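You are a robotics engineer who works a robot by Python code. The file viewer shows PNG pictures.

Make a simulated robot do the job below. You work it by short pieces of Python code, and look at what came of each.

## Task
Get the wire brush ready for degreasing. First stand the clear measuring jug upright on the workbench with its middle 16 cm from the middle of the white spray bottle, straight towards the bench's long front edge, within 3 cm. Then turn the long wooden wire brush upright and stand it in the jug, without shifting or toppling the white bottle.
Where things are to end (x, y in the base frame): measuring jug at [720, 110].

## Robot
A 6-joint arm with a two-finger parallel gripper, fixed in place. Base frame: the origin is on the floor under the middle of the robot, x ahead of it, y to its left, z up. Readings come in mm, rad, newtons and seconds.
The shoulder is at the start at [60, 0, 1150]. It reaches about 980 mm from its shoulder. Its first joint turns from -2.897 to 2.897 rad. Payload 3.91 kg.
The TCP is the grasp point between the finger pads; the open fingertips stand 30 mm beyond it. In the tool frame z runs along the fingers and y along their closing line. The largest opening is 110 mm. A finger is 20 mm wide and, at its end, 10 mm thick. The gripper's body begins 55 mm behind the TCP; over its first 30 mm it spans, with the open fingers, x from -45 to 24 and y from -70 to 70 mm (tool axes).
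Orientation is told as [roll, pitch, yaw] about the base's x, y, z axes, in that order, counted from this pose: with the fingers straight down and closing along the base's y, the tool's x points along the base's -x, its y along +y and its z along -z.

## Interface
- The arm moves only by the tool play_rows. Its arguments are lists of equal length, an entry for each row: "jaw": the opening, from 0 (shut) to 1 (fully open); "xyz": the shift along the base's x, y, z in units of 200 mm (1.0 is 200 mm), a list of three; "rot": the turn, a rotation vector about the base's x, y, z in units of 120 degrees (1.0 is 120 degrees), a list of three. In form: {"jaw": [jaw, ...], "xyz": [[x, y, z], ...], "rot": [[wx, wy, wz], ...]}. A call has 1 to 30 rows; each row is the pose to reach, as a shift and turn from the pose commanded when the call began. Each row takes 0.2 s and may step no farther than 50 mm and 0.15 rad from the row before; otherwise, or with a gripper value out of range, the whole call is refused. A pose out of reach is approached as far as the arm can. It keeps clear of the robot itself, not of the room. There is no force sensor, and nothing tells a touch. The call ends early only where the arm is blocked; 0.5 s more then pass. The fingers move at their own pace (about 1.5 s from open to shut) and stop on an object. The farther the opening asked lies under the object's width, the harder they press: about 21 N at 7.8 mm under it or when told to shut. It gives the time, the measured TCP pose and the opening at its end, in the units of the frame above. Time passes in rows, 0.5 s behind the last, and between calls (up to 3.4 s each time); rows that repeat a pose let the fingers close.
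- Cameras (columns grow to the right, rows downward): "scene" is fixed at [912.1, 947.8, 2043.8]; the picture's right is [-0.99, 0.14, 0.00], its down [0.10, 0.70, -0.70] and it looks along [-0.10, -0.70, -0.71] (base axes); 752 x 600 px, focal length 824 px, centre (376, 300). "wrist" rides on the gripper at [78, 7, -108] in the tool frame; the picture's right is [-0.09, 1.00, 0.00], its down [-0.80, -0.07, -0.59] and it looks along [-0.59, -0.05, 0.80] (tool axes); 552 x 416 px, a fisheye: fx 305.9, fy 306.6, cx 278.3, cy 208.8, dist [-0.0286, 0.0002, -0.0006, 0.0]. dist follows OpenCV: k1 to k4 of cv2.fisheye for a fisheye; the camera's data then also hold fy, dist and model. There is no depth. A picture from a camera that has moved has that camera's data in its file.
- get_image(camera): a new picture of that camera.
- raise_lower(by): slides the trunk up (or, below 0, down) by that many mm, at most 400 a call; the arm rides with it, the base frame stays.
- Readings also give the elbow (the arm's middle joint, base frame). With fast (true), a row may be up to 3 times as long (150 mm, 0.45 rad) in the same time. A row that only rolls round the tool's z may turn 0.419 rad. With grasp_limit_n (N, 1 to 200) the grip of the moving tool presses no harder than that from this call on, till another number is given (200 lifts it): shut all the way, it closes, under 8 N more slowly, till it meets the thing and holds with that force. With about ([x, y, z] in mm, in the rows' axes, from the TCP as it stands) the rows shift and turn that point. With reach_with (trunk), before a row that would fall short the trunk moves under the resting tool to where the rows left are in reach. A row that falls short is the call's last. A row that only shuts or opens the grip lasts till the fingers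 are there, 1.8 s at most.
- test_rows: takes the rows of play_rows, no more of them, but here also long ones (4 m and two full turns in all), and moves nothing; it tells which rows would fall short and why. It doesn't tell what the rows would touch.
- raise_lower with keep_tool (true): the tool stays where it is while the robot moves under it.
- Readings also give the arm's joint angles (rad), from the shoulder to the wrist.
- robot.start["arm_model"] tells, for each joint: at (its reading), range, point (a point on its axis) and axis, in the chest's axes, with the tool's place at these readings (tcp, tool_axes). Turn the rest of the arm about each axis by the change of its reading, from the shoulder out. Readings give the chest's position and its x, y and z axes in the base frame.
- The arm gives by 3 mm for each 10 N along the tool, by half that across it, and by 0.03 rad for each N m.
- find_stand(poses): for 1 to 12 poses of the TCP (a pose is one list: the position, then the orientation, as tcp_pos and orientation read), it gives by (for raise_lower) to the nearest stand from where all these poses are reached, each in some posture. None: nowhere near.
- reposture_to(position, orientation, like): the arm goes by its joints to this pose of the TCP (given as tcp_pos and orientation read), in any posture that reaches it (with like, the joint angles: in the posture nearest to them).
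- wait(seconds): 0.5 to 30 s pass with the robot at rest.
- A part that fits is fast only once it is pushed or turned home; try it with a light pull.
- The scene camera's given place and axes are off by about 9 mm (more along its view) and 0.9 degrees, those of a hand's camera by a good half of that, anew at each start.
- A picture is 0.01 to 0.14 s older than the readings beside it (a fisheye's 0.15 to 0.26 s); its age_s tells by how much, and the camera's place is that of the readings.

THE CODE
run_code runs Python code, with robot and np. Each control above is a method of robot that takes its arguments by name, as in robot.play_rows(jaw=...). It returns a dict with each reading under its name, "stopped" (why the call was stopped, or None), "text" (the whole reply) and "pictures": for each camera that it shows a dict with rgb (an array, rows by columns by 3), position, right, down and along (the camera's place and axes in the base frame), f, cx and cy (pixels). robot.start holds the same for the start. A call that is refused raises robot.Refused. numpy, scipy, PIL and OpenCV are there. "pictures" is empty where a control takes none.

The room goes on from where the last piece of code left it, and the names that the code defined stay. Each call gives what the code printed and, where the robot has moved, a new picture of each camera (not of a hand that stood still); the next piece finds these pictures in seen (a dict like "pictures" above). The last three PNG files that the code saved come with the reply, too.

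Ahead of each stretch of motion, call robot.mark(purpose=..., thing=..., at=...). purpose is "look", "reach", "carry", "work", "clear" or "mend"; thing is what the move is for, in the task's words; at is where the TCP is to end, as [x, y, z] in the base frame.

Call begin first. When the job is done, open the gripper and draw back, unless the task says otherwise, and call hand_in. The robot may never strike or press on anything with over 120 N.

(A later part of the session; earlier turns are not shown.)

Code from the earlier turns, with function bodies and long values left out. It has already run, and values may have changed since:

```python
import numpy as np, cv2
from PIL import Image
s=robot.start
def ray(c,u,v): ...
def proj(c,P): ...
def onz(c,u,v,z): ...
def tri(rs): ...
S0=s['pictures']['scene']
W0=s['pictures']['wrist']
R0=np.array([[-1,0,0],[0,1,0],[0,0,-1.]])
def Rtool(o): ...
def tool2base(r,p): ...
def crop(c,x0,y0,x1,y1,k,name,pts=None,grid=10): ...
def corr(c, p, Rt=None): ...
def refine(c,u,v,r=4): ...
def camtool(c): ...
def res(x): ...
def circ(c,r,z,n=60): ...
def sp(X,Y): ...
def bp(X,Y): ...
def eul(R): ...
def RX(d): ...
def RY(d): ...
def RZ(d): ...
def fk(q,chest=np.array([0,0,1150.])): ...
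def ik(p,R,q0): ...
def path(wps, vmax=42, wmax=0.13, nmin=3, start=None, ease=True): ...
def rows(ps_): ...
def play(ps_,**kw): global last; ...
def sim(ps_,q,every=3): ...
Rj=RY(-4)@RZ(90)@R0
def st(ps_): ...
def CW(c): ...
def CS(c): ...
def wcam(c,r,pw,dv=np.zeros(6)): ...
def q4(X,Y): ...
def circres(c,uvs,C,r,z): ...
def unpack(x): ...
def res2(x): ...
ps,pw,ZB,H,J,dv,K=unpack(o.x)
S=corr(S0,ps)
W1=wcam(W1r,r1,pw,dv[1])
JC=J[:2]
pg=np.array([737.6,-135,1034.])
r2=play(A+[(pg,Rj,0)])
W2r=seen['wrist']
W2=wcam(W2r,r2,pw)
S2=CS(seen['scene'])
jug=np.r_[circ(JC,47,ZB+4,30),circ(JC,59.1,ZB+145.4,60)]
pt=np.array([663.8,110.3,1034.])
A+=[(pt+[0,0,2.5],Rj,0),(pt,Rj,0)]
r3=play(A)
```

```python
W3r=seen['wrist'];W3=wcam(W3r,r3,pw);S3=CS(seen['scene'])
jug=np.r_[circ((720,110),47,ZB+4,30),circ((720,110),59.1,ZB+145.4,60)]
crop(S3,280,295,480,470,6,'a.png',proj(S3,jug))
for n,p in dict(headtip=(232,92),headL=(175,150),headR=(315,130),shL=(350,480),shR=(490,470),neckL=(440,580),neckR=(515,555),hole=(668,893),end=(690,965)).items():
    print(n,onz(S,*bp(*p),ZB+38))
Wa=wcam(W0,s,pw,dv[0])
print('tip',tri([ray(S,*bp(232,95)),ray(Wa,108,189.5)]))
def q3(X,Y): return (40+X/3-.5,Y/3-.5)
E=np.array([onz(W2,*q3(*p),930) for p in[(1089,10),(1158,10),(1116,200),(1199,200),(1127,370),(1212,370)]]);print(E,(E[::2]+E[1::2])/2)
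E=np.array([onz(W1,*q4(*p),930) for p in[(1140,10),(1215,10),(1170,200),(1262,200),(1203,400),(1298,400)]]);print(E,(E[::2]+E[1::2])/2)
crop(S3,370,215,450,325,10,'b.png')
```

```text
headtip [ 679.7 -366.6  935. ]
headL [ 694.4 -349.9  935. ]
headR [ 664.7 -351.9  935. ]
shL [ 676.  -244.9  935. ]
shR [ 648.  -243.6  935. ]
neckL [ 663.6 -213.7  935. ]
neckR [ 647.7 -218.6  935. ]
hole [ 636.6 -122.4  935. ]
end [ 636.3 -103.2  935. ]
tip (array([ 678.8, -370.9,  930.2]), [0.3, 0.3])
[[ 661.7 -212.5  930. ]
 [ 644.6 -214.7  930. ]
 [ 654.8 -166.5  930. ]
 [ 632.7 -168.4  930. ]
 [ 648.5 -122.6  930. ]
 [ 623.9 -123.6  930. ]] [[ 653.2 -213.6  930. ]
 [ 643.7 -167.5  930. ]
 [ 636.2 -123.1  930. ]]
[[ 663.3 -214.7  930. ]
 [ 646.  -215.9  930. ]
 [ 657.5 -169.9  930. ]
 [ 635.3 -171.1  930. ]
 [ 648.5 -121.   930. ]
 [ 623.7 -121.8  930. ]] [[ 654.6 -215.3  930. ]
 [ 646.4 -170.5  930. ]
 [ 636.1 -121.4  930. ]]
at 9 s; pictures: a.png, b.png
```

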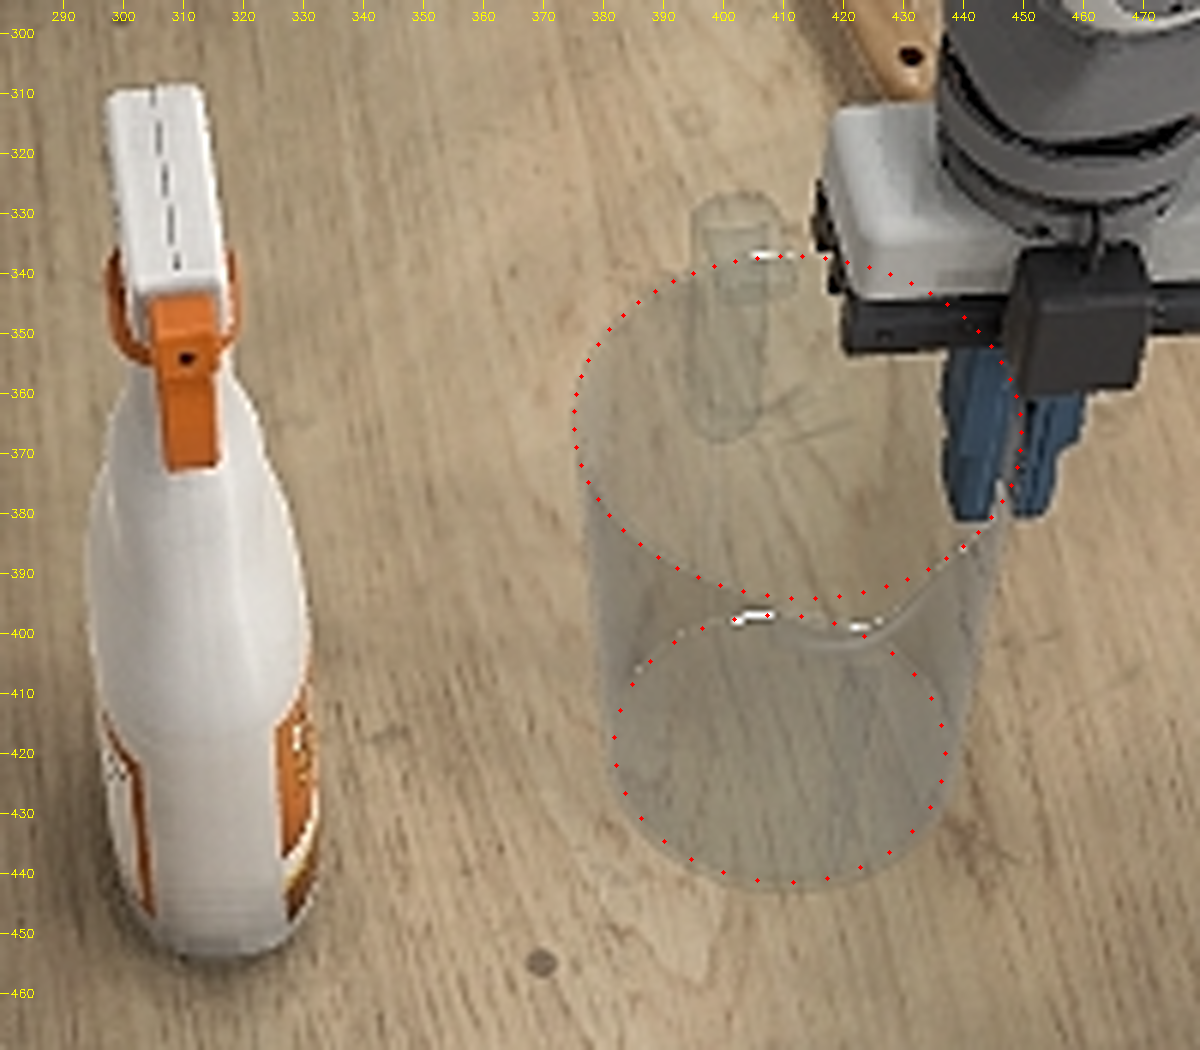

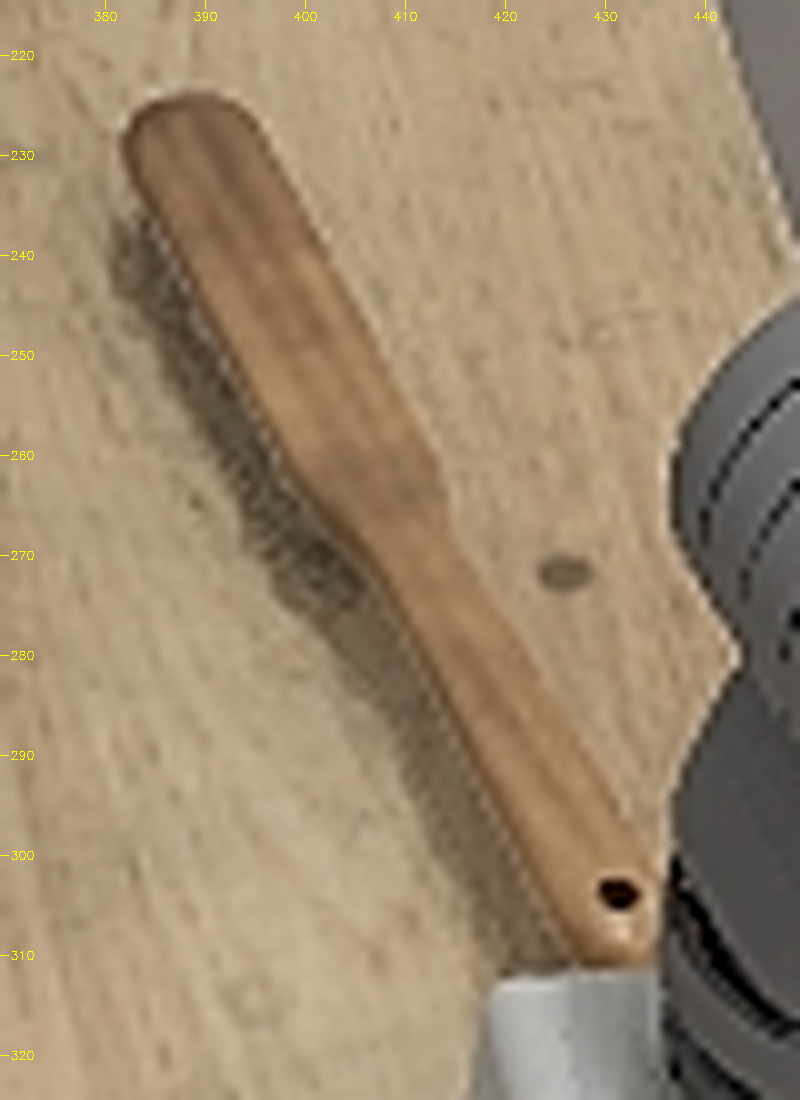

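```python
Rb=RZ(9.8)@RX(-30)@RZ(90)@R0
gb=np.array([651.2,-197,936.])
pre=gb-55*Rb[:,2]
up=pt-58*Rj[:,2]
full=path([(up,Rj,36),((654,35,1100),RZ(2)@RX(-5)@RY(-3)@RZ(90)@R0,42),((645,-110,1045),RZ(8)@RX(-25)@RZ(90)@R0,46),(pre,Rb,46)],vmax=38,start=dict(p=pt,R=Rj,j=30))
q=sim(full,r3['joint angles'],1)
A=[(pt,Rj,30)]+full
print(robot.test_rows(**rows(A))['text'])
```

```text
0 [ 663.4  110.3 1042.2] [-0.19  0.68  1.53 -0.02  0.86 -1.38] 0.0 31
1 [ 662.1  110.3 1066.7] [-0.19  0.64  1.52 -0.02  0.91 -1.38] 0.0 33
2 [ 658.2  100.8 1095.5] [-0.17  0.6   1.51 -0.03  0.96 -1.39] 0.0 38
3 [ 655.8   65.1 1099. ] [-0.13  0.58  1.53 -0.07  0.97 -1.43] 0.0 41
4 [ 653.6   29.2 1099.9] [-0.08  0.58  1.55 -0.12  0.98 -1.46] 0.0 42
5 [ 650.9   -6.2 1094.2] [-0.05  0.58  1.57 -0.21  0.96 -1.47] 0.0 44
6 [ 648.3  -40.  1082.4] [-0.02  0.59  1.59 -0.32  0.94 -1.45] 0.0 45
7 [ 646.2  -72.4 1066.9] [ 0.    0.61  1.62 -0.45  0.9  -1.41] 0.0 46
8 [ 645.  -103.6 1048.9] [ 0.03  0.64  1.64 -0.56  0.86 -1.37] 0.0 46
9 [ 645.1 -132.4 1027.5] [ 0.07  0.68  1.66 -0.66  0.82 -1.33] 0.0 46
10 [ 645.7 -154.2 1004. ] [ 0.1   0.72  1.67 -0.74  0.77 -1.28] 0.0 46
11 [ 646.3 -166.1  988.8] [ 0.11  0.75  1.67 -0.79  0.74 -1.25] 0.0 46
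12 [ 646.5 -169.9  983.6] [ 0.12  0.76  1.67 -0.81  0.73 -1.24] 0.0 46
every row is in reach
at 9 s; pictures: scene, wrist
```

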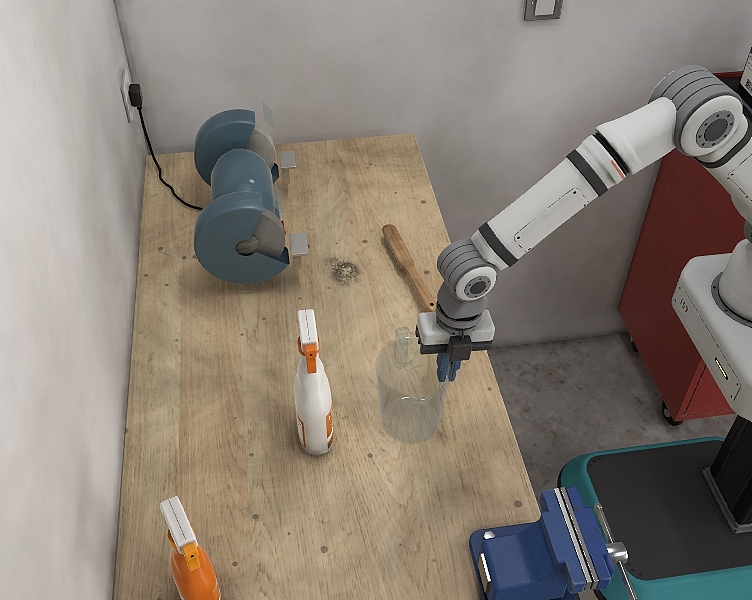

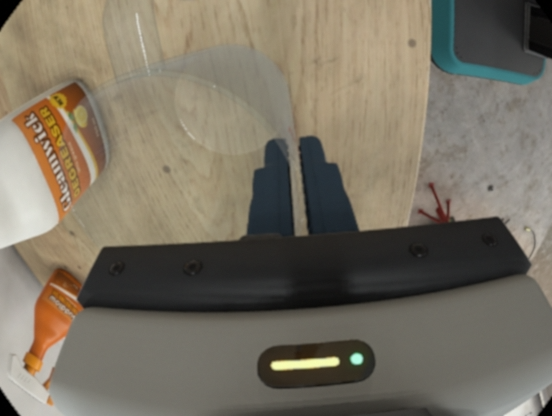

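```python
robot.mark(purpose='clear',thing='clear measuring jug',at=up.tolist())
A=[(pt,Rj,30)]+path([(up,Rj,36)],vmax=38,start=dict(p=pt,R=Rj,j=30))
r4=play(A)
if r4['stopped'] is None:
    robot.mark(purpose='reach',thing='long wooden wire brush',at=gb.tolist())
    A=path([((654,35,1097),RZ(2)@RX(-5)@RY(-3)@RZ(90)@R0,42),((645,-110,1045),RZ(8)@RX(-25)@RZ(90)@R0,46),(pre,Rb,46)],vmax=40)
    r5=play(A)
```

```text
clock: 10.8
tcp_pos: [658.6, 110.7, 1092.2]
orientation: [-0.072, 0.0, 1.571]
grip_width: 35.8
joint angles: [-0.185, 0.606, 0.0, 1.511, -0.012, 0.955, -1.379]
elbow: [315.1, 48.0, 1456.7]
joints allow a turn about the tool's z of: [4.363, -1.571]
trunk travel left (down, up): [-575.0, 35.0]
chest position: [0.2, -0.1, 1149.9]
chest axes: [[1.0, -0.0001, -0.0001], [0.0001, 1.0, 0.0], [0.0001, 0.0, 1.0]]
stopped None err [-1.2  0.4  0.3] [ 0.  -0.1  0. ]
clock: 13.5
tcp_pos: [646.1, -171.3, 983.3]
orientation: [0.001, 0.523, 1.74]
grip_width: 46.0
joint angles: [0.122, 0.754, 0.0, 1.672, -0.805, 0.726, -1.244]
elbow: [359.7, -37.2, 1418.1]
joints allow a turn about the tool's z of: [4.189, -1.745]
trunk travel left (down, up): [-575.0, 35.0]
chest position: [0.3, -0.1, 1150.0]
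chest axes: [[1.0, -0.0001, -0.0002], [0.0001, 1.0, 0.0], [0.0002, 0.0, 1.0]]
stopped None err [-0.4 -1.4 -0.3] [ 0.   0.1 -0.1]
at 13 s; pictures: scene, wrist
```

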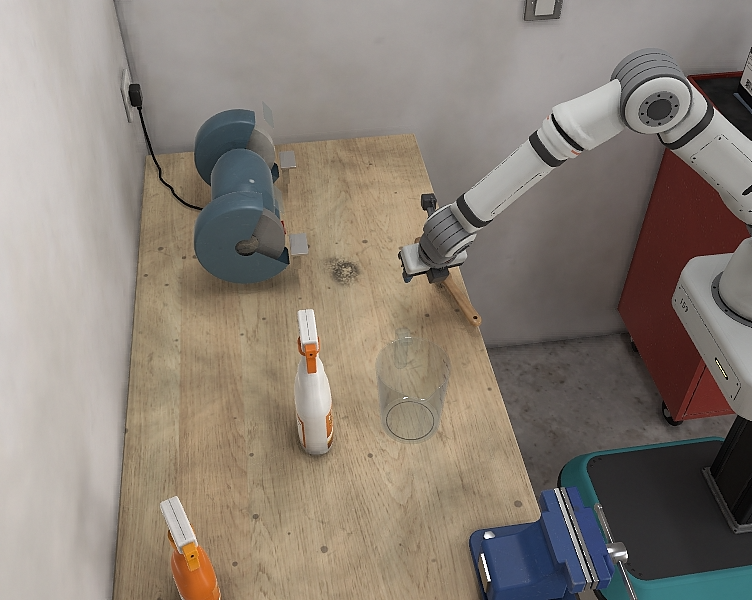

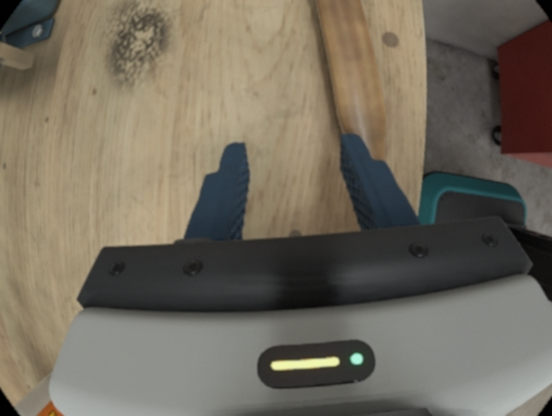

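```python
print(r4['pictures'].keys(),r5['pictures'].keys())
W5r=seen['wrist'];W5=wcam(W5r,r5,pw);S5=CS(seen['scene'])
crop(S5,380,180,520,350,7,'a.png')
crop(W5,220,0,460,250,5,'b.png',grid=20)
g=robot.get_image(camera='scene')['pictures']['scene']
print(np.abs(g['rgb'].astype(int)-S5['rgb']).max())
print('hole',refine(S5,476,319,3),onz(S5,*refine(S5,476,319,3),938))
Image.fromarray(np.clip(np.abs(g['rgb'].astype(int)-S0['rgb'])*3,0,255).astype(np.uint8)).save('c.png')
```

```text
dict_keys([]) dict_keys([])
5
hole (np.float64(474.819423126639), np.float64(317.1096865543041)) [564.6 -73.6 938. ]
at 13 s; pictures: a.png, b.png, c.png
```

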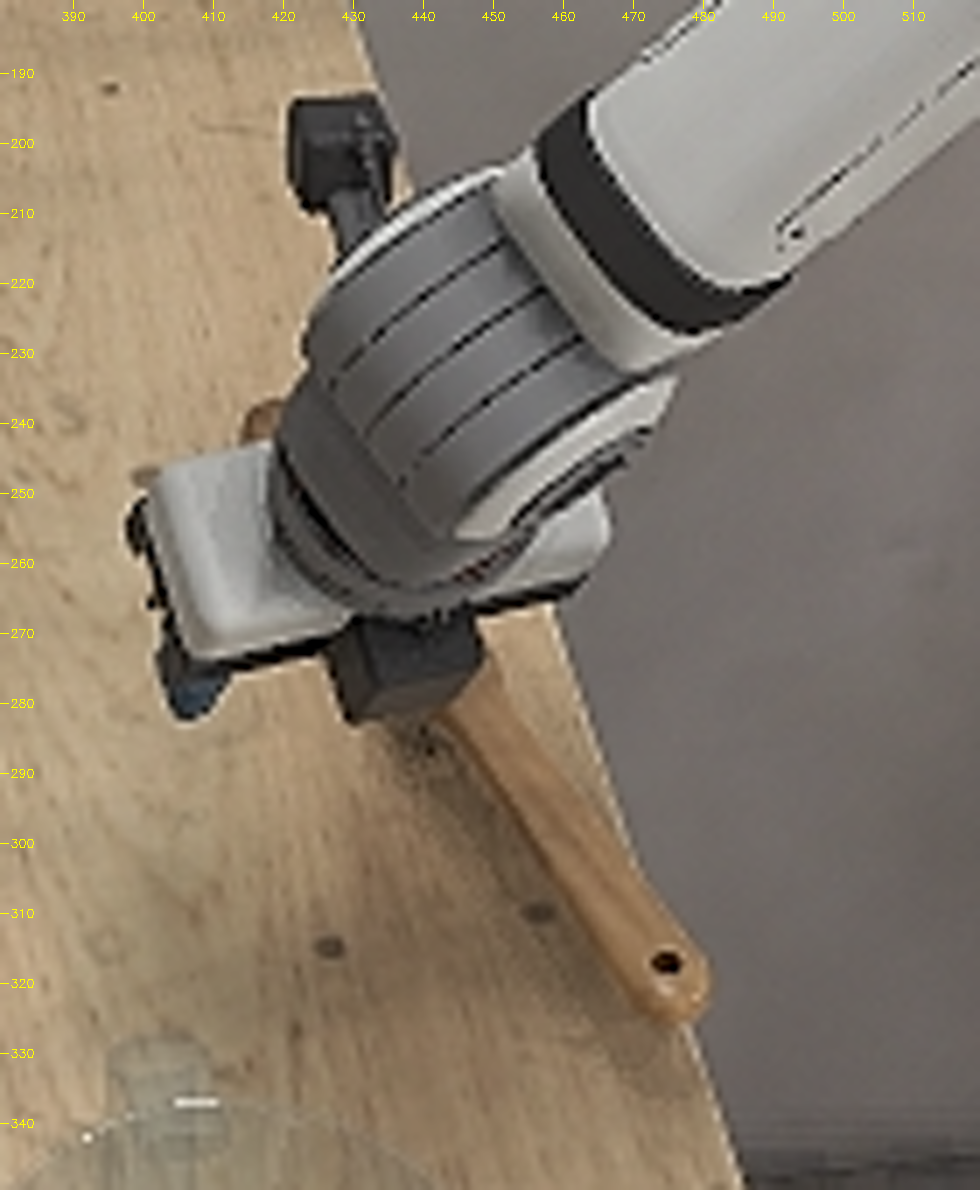

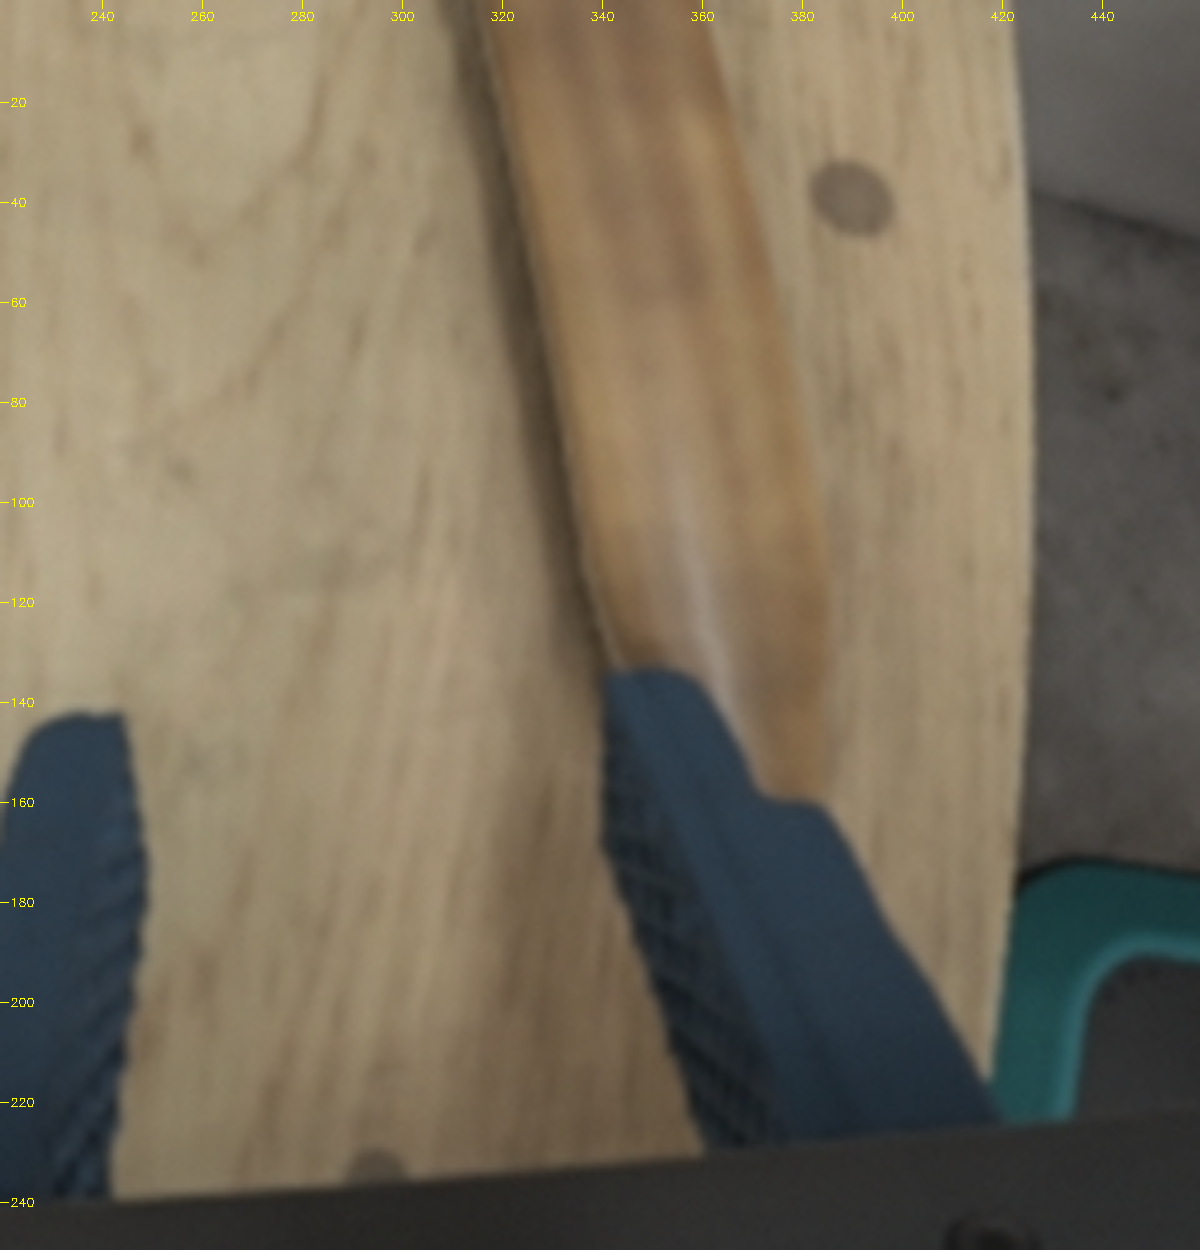

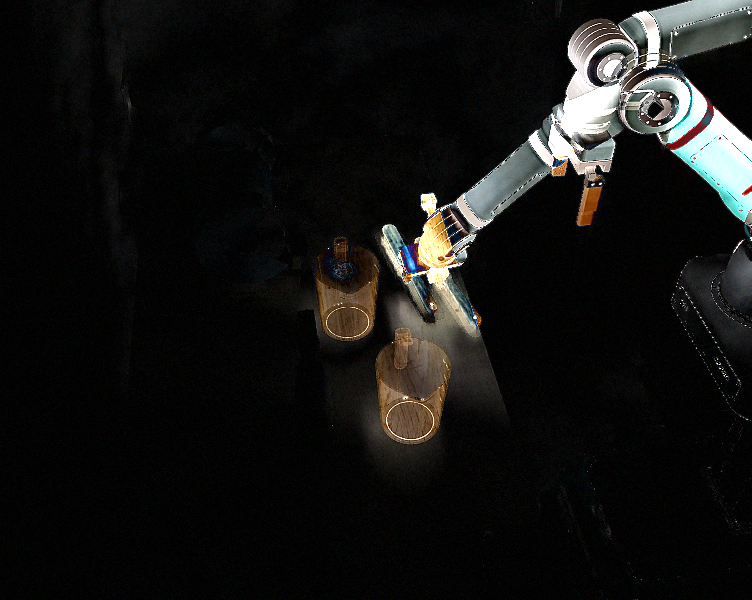

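```python
def q5(X,Y): return (220+X/5-.5,Y/5-.5)
E=np.array([onz(W5,*q5(*p),931) for p in[(481,10),(707,10),(532,280),(778,280),(581,540),(826,540)]]);print(E,(E[::2]+E[1::2])/2,np.linalg.norm(E[::2]-E[1::2],axis=1))
print('knot k1',onz(W5,*q5(852,198),ZB),K[0],'k2',onz(W5,*q5(377,1175),ZB),K[1])
def q7(X,Y): return (380+X/7-.5,180+Y/7-.5)
for n,p in dict(hole=(666,963),tipish=(262,401),neckL=(462,722),neckR=(505,700),end=(688,1015)).items(): print(n,onz(S5,*q7(*p),937))
H2=onz(S5,474.8,317.1,938)
hd=((E[::2]+E[1::2])/2).mean(0);d=hd-H2;print('dir',np.degrees(np.arctan2(d[0],-d[1])))
crop(S5,365,320,465,455,9,'a.png',proj(S5,np.r_[circ((720,110),40.4,ZB+1,30),circ((720,110),59.1,ZB+145.4,60)]))
```

```text
[[ 642.2 -292.5  931. ]
 [ 612.1 -297.9  931. ]
 [ 633.8 -251.9  931. ]
 [ 602.6 -257.1  931. ]
 [ 625.9 -218.7  931. ]
 [ 595.4 -223.1  931. ]] [[ 627.2 -295.2  931. ]
 [ 618.2 -254.5  931. ]
 [ 610.6 -220.9  931. ]] [30.6 31.7 30.9]
knot k1 [ 581.7 -289.2  897. ] [ 581.8 -286.2] k2 [ 642.3 -133.7  897. ] [ 619.6 -250. ]
hole [564.6 -74.7 937. ]
tipish [ 627.7 -314.3  937. ]
neckL [ 598.5 -172.9  937. ]
neckR [ 584.9 -179.7  937. ]
end [563.3 -55.4 937. ]
dir 16.434366052655523
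at 13 s; pictures: a.png
```

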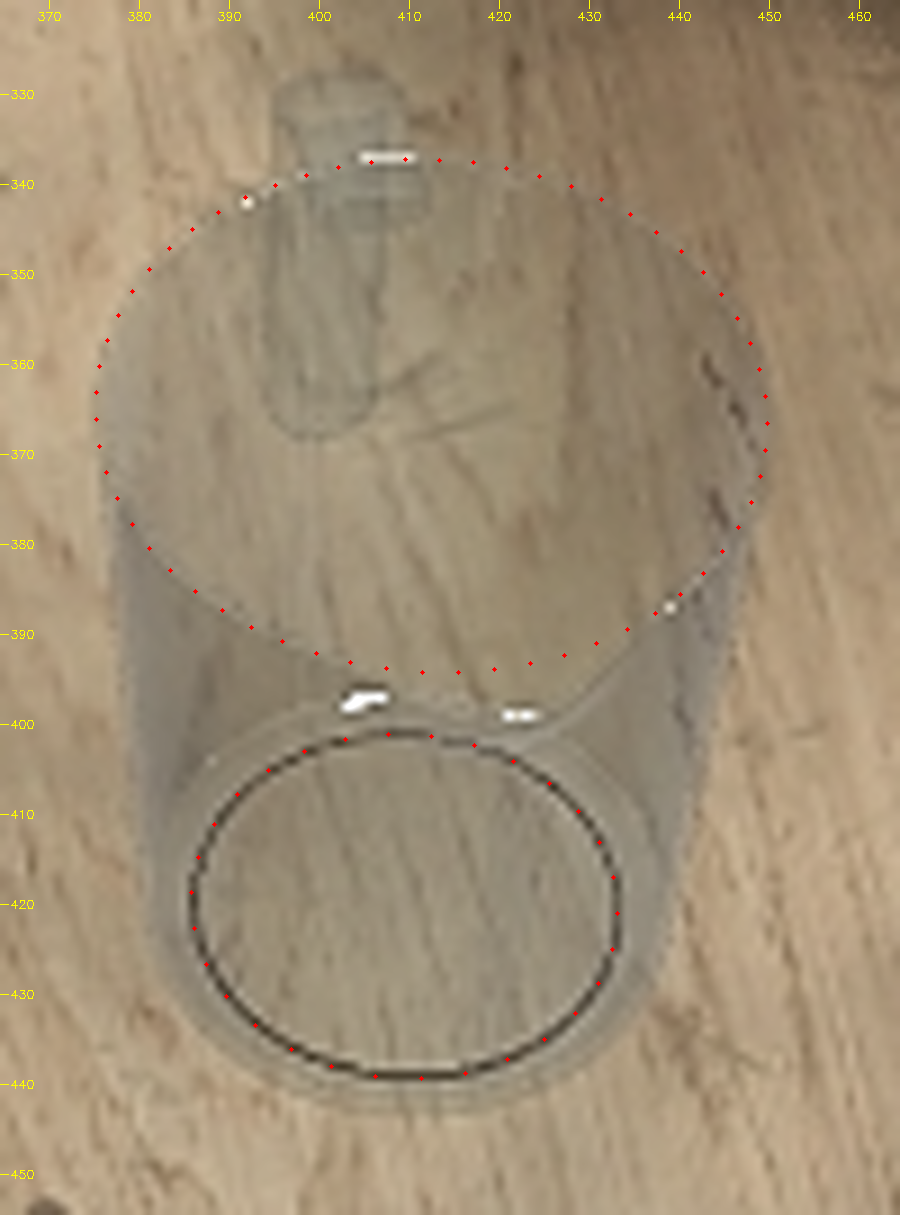

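```python
r6=robot.wait(seconds=1.0);print(r6['text'])
W6r=robot.get_image(camera='wrist')['pictures']['wrist'];S6=CS(robot.get_image(camera='scene')['pictures']['scene'])
W6=wcam(W6r,r6,pw)
crop(S6,380,180,520,350,7,'a.png')
crop(W6,220,0,460,250,5,'b.png',grid=20)
```

```text
clock: 14.5
tcp_pos: [646.2, -171.3, 983.1]
orientation: [0.001, 0.523, 1.74]
grip_width: 46.0
joint angles: [0.122, 0.754, 0.0, 1.672, -0.805, 0.726, -1.243]
elbow: [359.7, -37.2, 1418.1]
trunk travel left (down, up): [-575.0, 35.0]
chest position: [0.3, -0.1, 1149.9]
chest axes: [[1.0, -0.0001, -0.0002], [0.0001, 1.0, 0.0], [0.0002, 0.0, 1.0]]
at 14 s; pictures: scene, wrist, a.png, b.png
```

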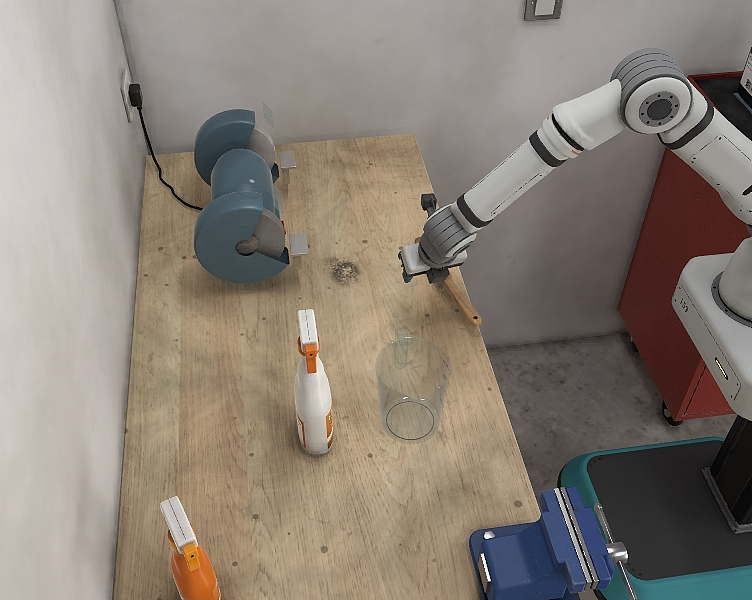

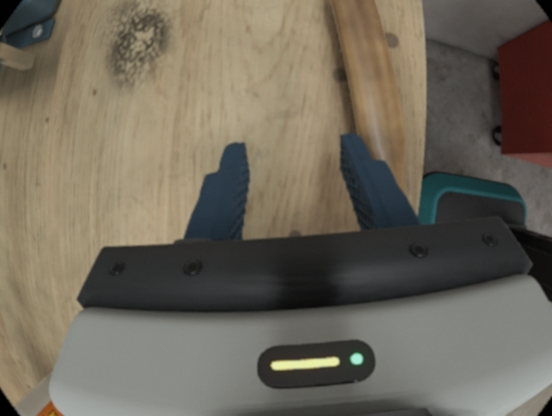

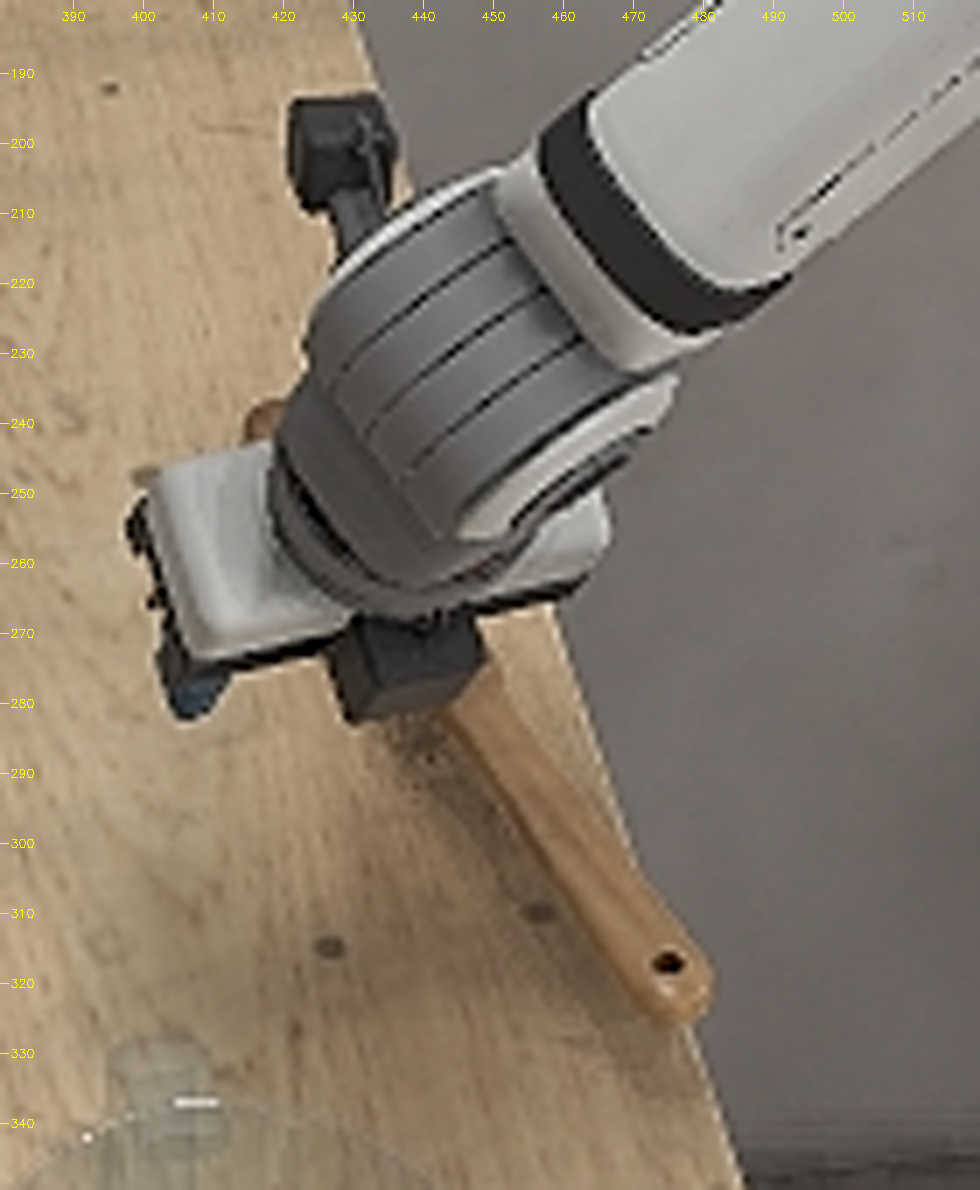

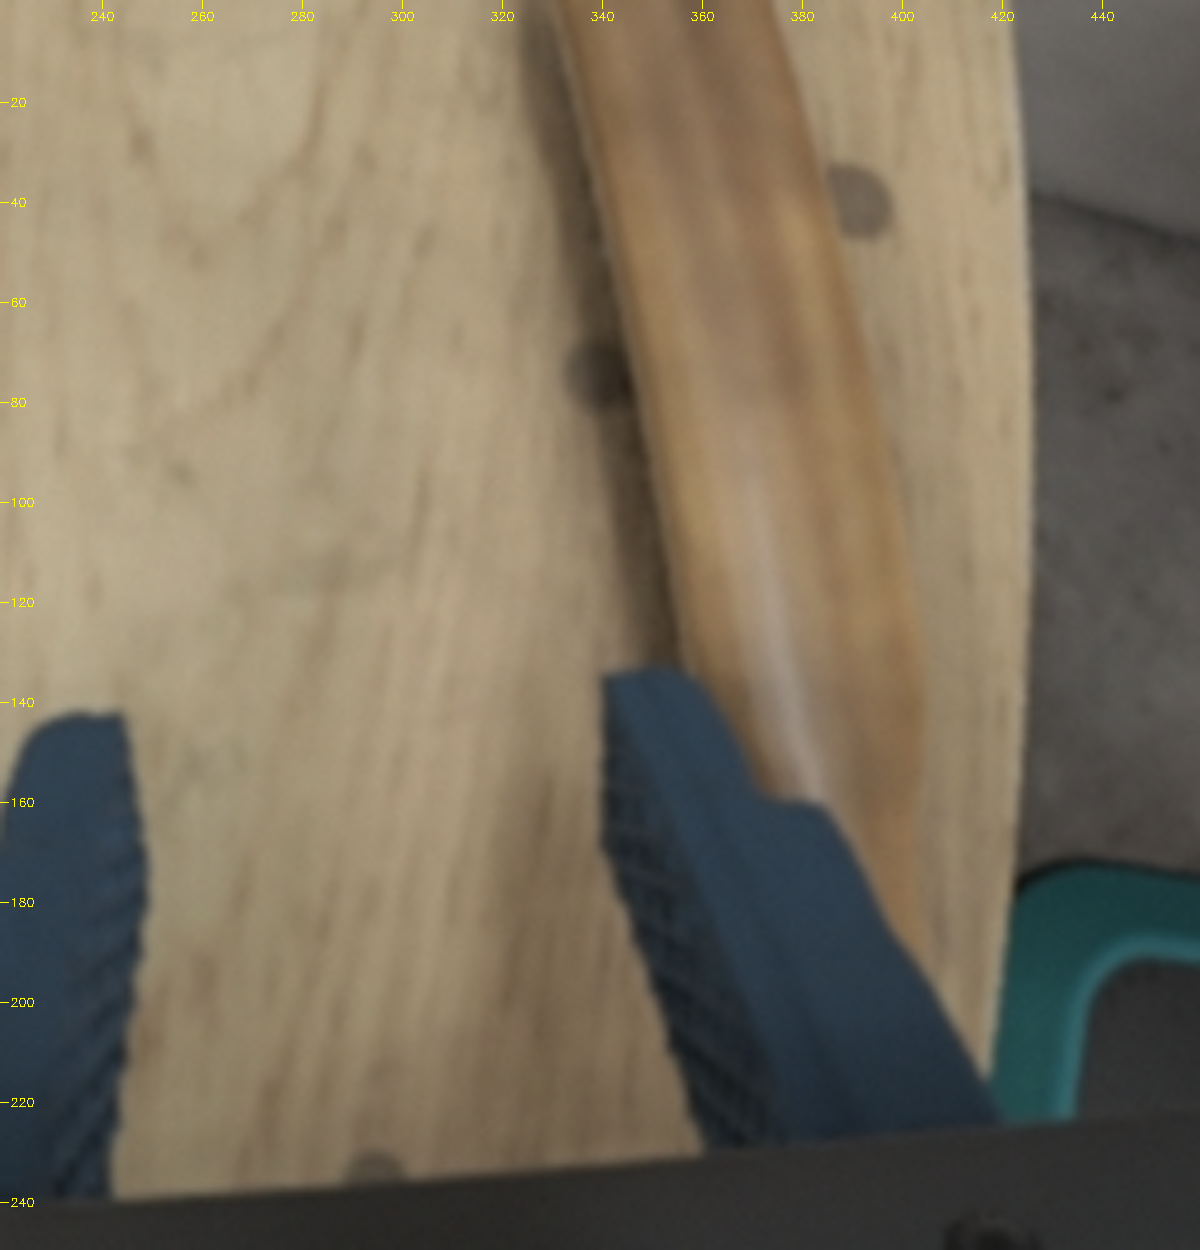

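```python
E=np.array([onz(W6,*q5(*p),931) for p in[(560,10),(774,10),(621,280),(853,280),(672,560),(912,560)]]);C=(E[::2]+E[1::2])/2;print(C,np.linalg.norm(E[::2]-E[1::2],axis=1))
H2=onz(S6,*refine(S6,475,317,3),938);print(H2)
Pp=np.r_[C[:,:2],[H2[:2]],[(onz(S6,*q7(463,722),935)+onz(S6,*q7(506,700),935))[:2]/2]]
k=np.polyfit(Pp[:,1],Pp[:,0],1);print(np.degrees(np.arctan(-k[0])),np.polyval(k,Pp[:,1])-Pp[:,0])
yb=np.degrees(np.arctan(-k[0]));db=RZ(yb)@np.array([0,-1,0.])
Lh=np.linalg.norm(np.array([678.8,-370.9])-H[:2]);print('hole to tip',Lh)
h0=np.array([np.polyval(k,H2[1]),H2[1],936.])
gb=h0+db*(Lh-177);Rb=RZ(yb)@RX(-30)@RZ(90)@R0;print(gb)
pre=gb-52*Rb[:,2]
A=path([(pre+[6,-2,3],Rb,50),(gb-25*Rb[:,2],Rb,48),(gb,Rb,40)],vmax=26)
sim(A,r6['joint angles'],1);print(robot.test_rows(**rows(A))['text'])
```

```text
[[ 617.5 -296.9  931. ]
 [ 607.8 -256.2  931. ]
 [ 599.4 -220.   931. ]] [29.7 30.8 31.2]
[564.2 -73.4 938. ]
13.325834496168612 [ 0.3  0.3  0.1  0.6 -1.2]
hole to tip 254.67157556378578
[ 582.7 -149.   936. ]
0 [ 642.5 -166.2  983.7] [ 0.11  0.75  1.69 -0.81  0.72 -1.23] 0.0 46
1 [ 630.2 -155.4  983.8] [ 0.1   0.72  1.74 -0.84  0.7  -1.2 ] 0.0 48
2 [ 611.2 -140.8  983.9] [ 0.08  0.68  1.82 -0.87  0.68 -1.14] 0.0 49
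3 [ 590.6 -128.5  984. ] [ 0.06  0.64  1.9  -0.92  0.65 -1.09] 0.0 50
4 [ 580.3 -131.4  970. ] [ 0.06  0.66  1.94 -0.98  0.62 -1.03] 0.0 49
5 [ 580.1 -140.4  950.6] [ 0.08  0.7   1.94 -1.03  0.59 -0.99] 0.0 46
6 [ 581.8 -146.7  939.6] [ 0.09  0.72  1.93 -1.06  0.57 -0.96] 0.0 42
7 [ 582.7 -149.   936. ] [ 0.1   0.73  1.92 -1.07  0.57 -0.96] 0.0 40
every row is in reach
at 14 s; pictures: scene, wrist
```

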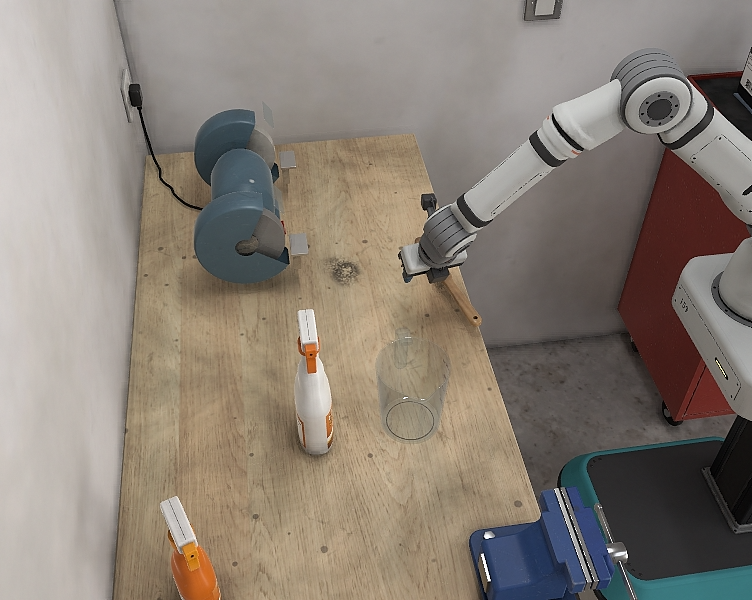

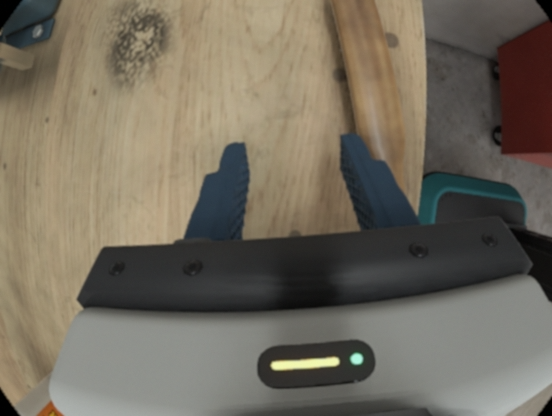

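```python
robot.mark(purpose='reach',thing='long wooden wire brush',at=gb.tolist())
A=path([(pre,Rb,48)],vmax=32)
r7=play(A)
```

```text
clock: 16.2
tcp_pos: [576.9, -124.4, 980.3]
orientation: [0.005, 0.525, 1.803]
grip_width: 48.1
joint angles: [0.049, 0.627, 0.0, 1.957, -0.953, 0.635, -1.045]
elbow: [324.0, -10.2, 1452.0]
joints allow a turn about the tool's z of: [4.014, -1.92]
trunk travel left (down, up): [-575.0, 35.0]
chest position: [0.3, -0.1, 1149.9]
chest axes: [[1.0, -0.0001, -0.0002], [0.0001, 1.0, 0.0], [0.0002, 0.0, 1.0]]
stopped None err [ 0.2 -0.7 -0.7] [-0.1  0.2 -0.2]
at 16 s; pictures: scene, wrist
```

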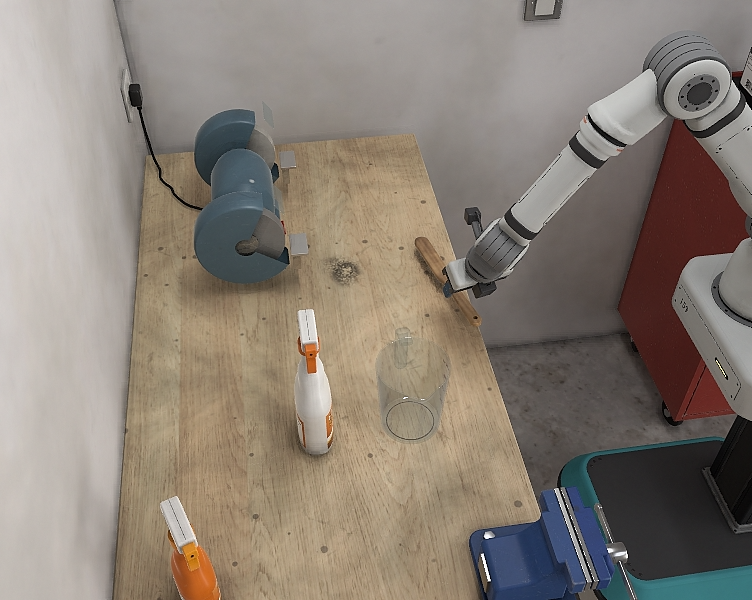

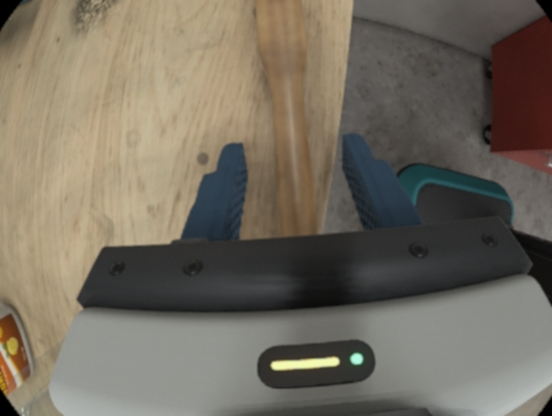

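```python
W7r=seen['wrist'];W7=wcam(W7r,r7,pw);S7=CS(seen['scene'])
print(proj(W7,[gb+db*t+[0,0,-4] for t in(-20,0,30,60,90)]))
robot.mark(purpose='reach',thing='long wooden wire brush',at=gb.tolist())
A=path([(gb,Rb,40)],vmax=26)
r8=play(A+[(gb,Rb,0)])
```

```text
[[294.4 174.3]
 [291.4 139.7]
 [286.9  89.8]
 [282.4  44.5]
 [278.2   5.2]]
clock: 18.5
tcp_pos: [582.8, -150.8, 935.7]
orientation: [0.006, 0.525, 1.806]
grip_width: 19.9
joint angles: [0.099, 0.73, 0.0, 1.923, -1.059, 0.578, -0.967]
elbow: [353.2, -28.6, 1422.9]
joints allow a turn about the tool's z of: [3.84, -1.92]
trunk travel left (down, up): [-575.0, 35.0]
chest position: [0.3, -0.1, 1149.9]
chest axes: [[1.0, 0.0, -0.0002], [0.0, 1.0, 0.0], [0.0002, 0.0, 1.0]]
stopped None err [ 0.1 -1.8 -0.3] [-0.1  0.3 -0. ]
at 19 s; pictures: scene, wrist
```

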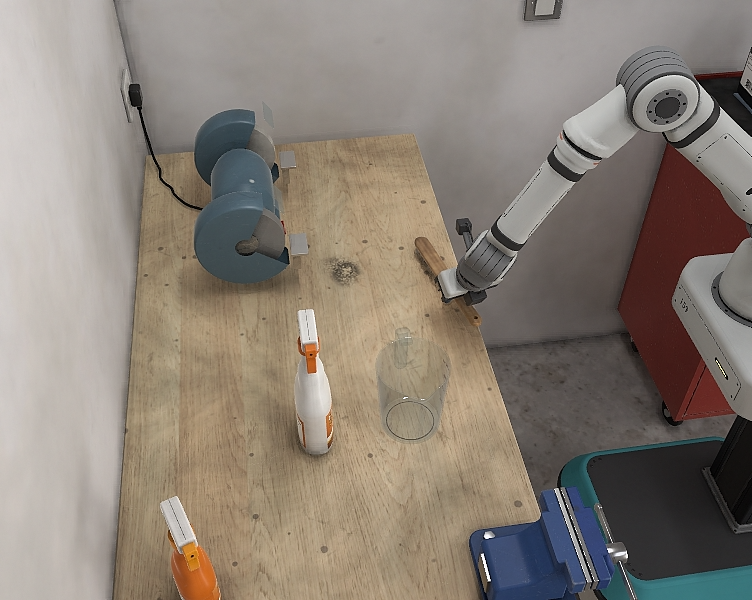

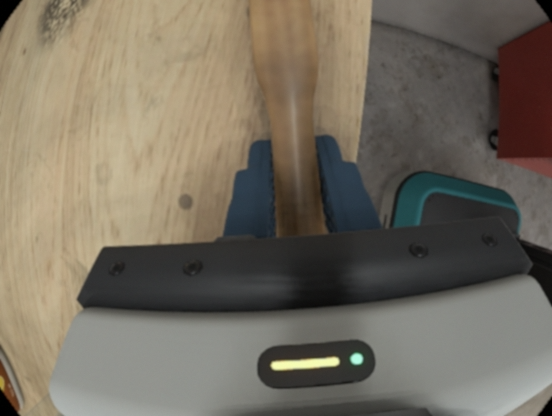

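```python
W8r=seen['wrist'];S8=CS(seen['scene'])
crop(S8,400,215,500,335,9,'a.png',proj(S8,[gb+db*177+[0,0,-6]]))
pG=np.array(r8['tcp_pos']);RG=Rtool(r8['orientation'])
sb=np.cross(db,[0,0,1.])
def bpt(a,z,w=0): # a: mm from head tip
    P=gb+db*(177-a)+sb*w;P[2]=z;return Rb.T@(P-gb-[0,-1,-.3])
BM=dict(tipback=bpt(0,936),tipfront=bpt(0,923),br0=bpt(10,897),br1=bpt(125,897),neck=bpt(145,937),end=bpt(270,931))
def RT(yaw,th): return RZ(yaw)@RX(th-30)@RZ(90)@R0
YF=-30;uf=RZ(YF)@np.array([0,1.,0])
hov=np.r_[np.array([720,110])-22*uf[:2],1250]
A=path([(gb+[2,4,42],RT(yb,4),0),((615,-90,1115),RT(0,42),0),((680,35,1238),RT(-21,80),0),(hov,RT(YF,90),0)],vmax=36,wmax=.115)
sim(A,r8['joint angles'],1)
for p,R,j in A: print(p+R@BM['tipback'],p+R@BM['br0'],p+R@BM['end'])
print(robot.test_rows(**rows(A))['text'])
```

```text
0 [ 582.9 -148.4  943.9] [ 0.1   0.71  1.92 -1.02  0.57 -1.  ] 0.0 0
1 [ 584.  -146.3  967.7] [ 0.11  0.66  1.91 -0.89  0.59 -1.15] 0.0 0
2 [ 587.1 -140.4 1001.9] [ 0.13  0.6   1.88 -0.64  0.62 -1.4 ] 0.0 0
3 [ 591.2 -132.9 1028.4] [ 0.15  0.56  1.83 -0.41  0.69 -1.61] 0.0 0
4 [ 595.6 -125.  1049.2] [ 0.17  0.54  1.77 -0.22  0.77 -1.74] 0.0 0
5 [ 600.3 -116.6 1067.4] [ 0.19  0.53  1.72 -0.08  0.86 -1.83] 0.0 0
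6 [ 605.4 -107.5 1084.7] [ 0.21  0.53  1.67  0.05  0.95 -1.88] 0.0 0
7 [ 611.   -97.4 1102.5] [ 0.23  0.53  1.62  0.16  1.03 -1.91] 0.0 0
8 [ 617.4  -85.6 1122.2] [ 0.24  0.53  1.57  0.27  1.11 -1.92] 0.0 0
9 [ 624.8  -71.5 1143.4] [ 0.25  0.53  1.53  0.37  1.17 -1.92] 0.0 0
10 [ 633.2  -55.4 1164.7] [ 0.25  0.52  1.5   0.47  1.22 -1.9 ] 0.0 0
11 [ 642.5  -37.6 1185.3] [ 0.25  0.51  1.49  0.58  1.24 -1.88] 0.0 0
12 [ 652.4  -18.3 1204.3] [ 0.24  0.51  1.48  0.68  1.25 -1.85] 0.0 0
13 [ 663.1    2.4 1220.8] [ 0.23  0.5   1.48  0.79  1.24 -1.82] 0.0 0
14 [ 674.6   24.5 1233.7] [ 0.21  0.49  1.49  0.9   1.2  -1.81] 0.0 0
15 [ 687.    48.5 1242.2] [ 0.18  0.49  1.51  1.02  1.15 -1.8 ] 0.0 0
16 [ 699.    71.7 1247.4] [ 0.14  0.48  1.54  1.13  1.07 -1.81] 0.0 0
17 [ 706.5   86.1 1249.5] [ 0.12  0.48  1.56  1.2   1.02 -1.83] 0.0 0
18 [ 709.    90.9 1250. ] [ 0.11  0.48  1.57  1.22  1.   -1.83] 0.0 0
[ 623.7 -319.6  942.3] [ 621.3 -309.5  903.4] [561.5 -56.9 940.3]
[ 624.7 -317.3  959.6] [ 622.  -305.8  921.1] [562.5 -54.7 967.6]
[ 626.2 -310.3  977.5] [ 622.9 -295.2  940.3] [ 566.4  -49.  1010.4]
[ 624.8 -300.2  985.3] [ 621.4 -281.2  950. ] [ 573.4  -42.4 1047. ]
[ 622.3 -288.1  988.3] [ 619.1 -265.4  955.2] [ 581.5  -36.4 1077.4]
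[ 619.4 -273.4  989.7] [ 616.7 -247.3  959.2] [ 590.2  -30.9 1104.8]
[ 616.9 -256.2  991.1] [ 615.  -227.   963.5] [ 599.4  -25.8 1130.9]
[ 615.3 -236.   994. ] [ 614.5 -204.   969.5] [ 608.9  -20.6 1156.8]
[ 615.6 -212.3 1000. ] [ 616.1 -178.   978.9] [ 618.7  -14.8 1184.2]
[ 618.2 -184.9 1008.9] [ 620.4 -148.7  991.4] [ 629.    -7.6 1212.2]
[ 623.  -154.4 1019.5] [ 627.2 -116.8 1005.8] [ 639.5    1.1 1239.7]
[ 630.  -121.5 1031. ] [ 636.4  -83.  1021.1] [ 650.1   11.  1265.5]
[ 639.   -86.5 1042.5] [ 647.7  -47.6 1036.4] [ 660.9   22.  1288.8]
[ 650.   -49.8 1053.2] [ 661.   -11.1 1050.8] [ 671.7   34.3 1308.9]
[ 662.8  -11.5 1061.8] [ 676.1   26.4 1063.2] [ 682.7   47.9 1324.5]
[ 678.    27.9 1067.6] [ 693.7   64.6 1072.6] [ 693.9   63.5 1334.8]
[ 694.6   62.8 1071.7] [ 712.5   98.  1079.5] [ 703.8   80.4 1341. ]
[ 705.4   83.6 1073.5] [ 724.5  117.8 1083. ] [ 709.6   91.2 1343.4]
[ 709.    90.6 1074. ] [ 728.5  124.3 1084. ] [ 711.5   94.9 1344. ]
every row is in reach
at 19 s; pictures: scene, wrist, a.png
```

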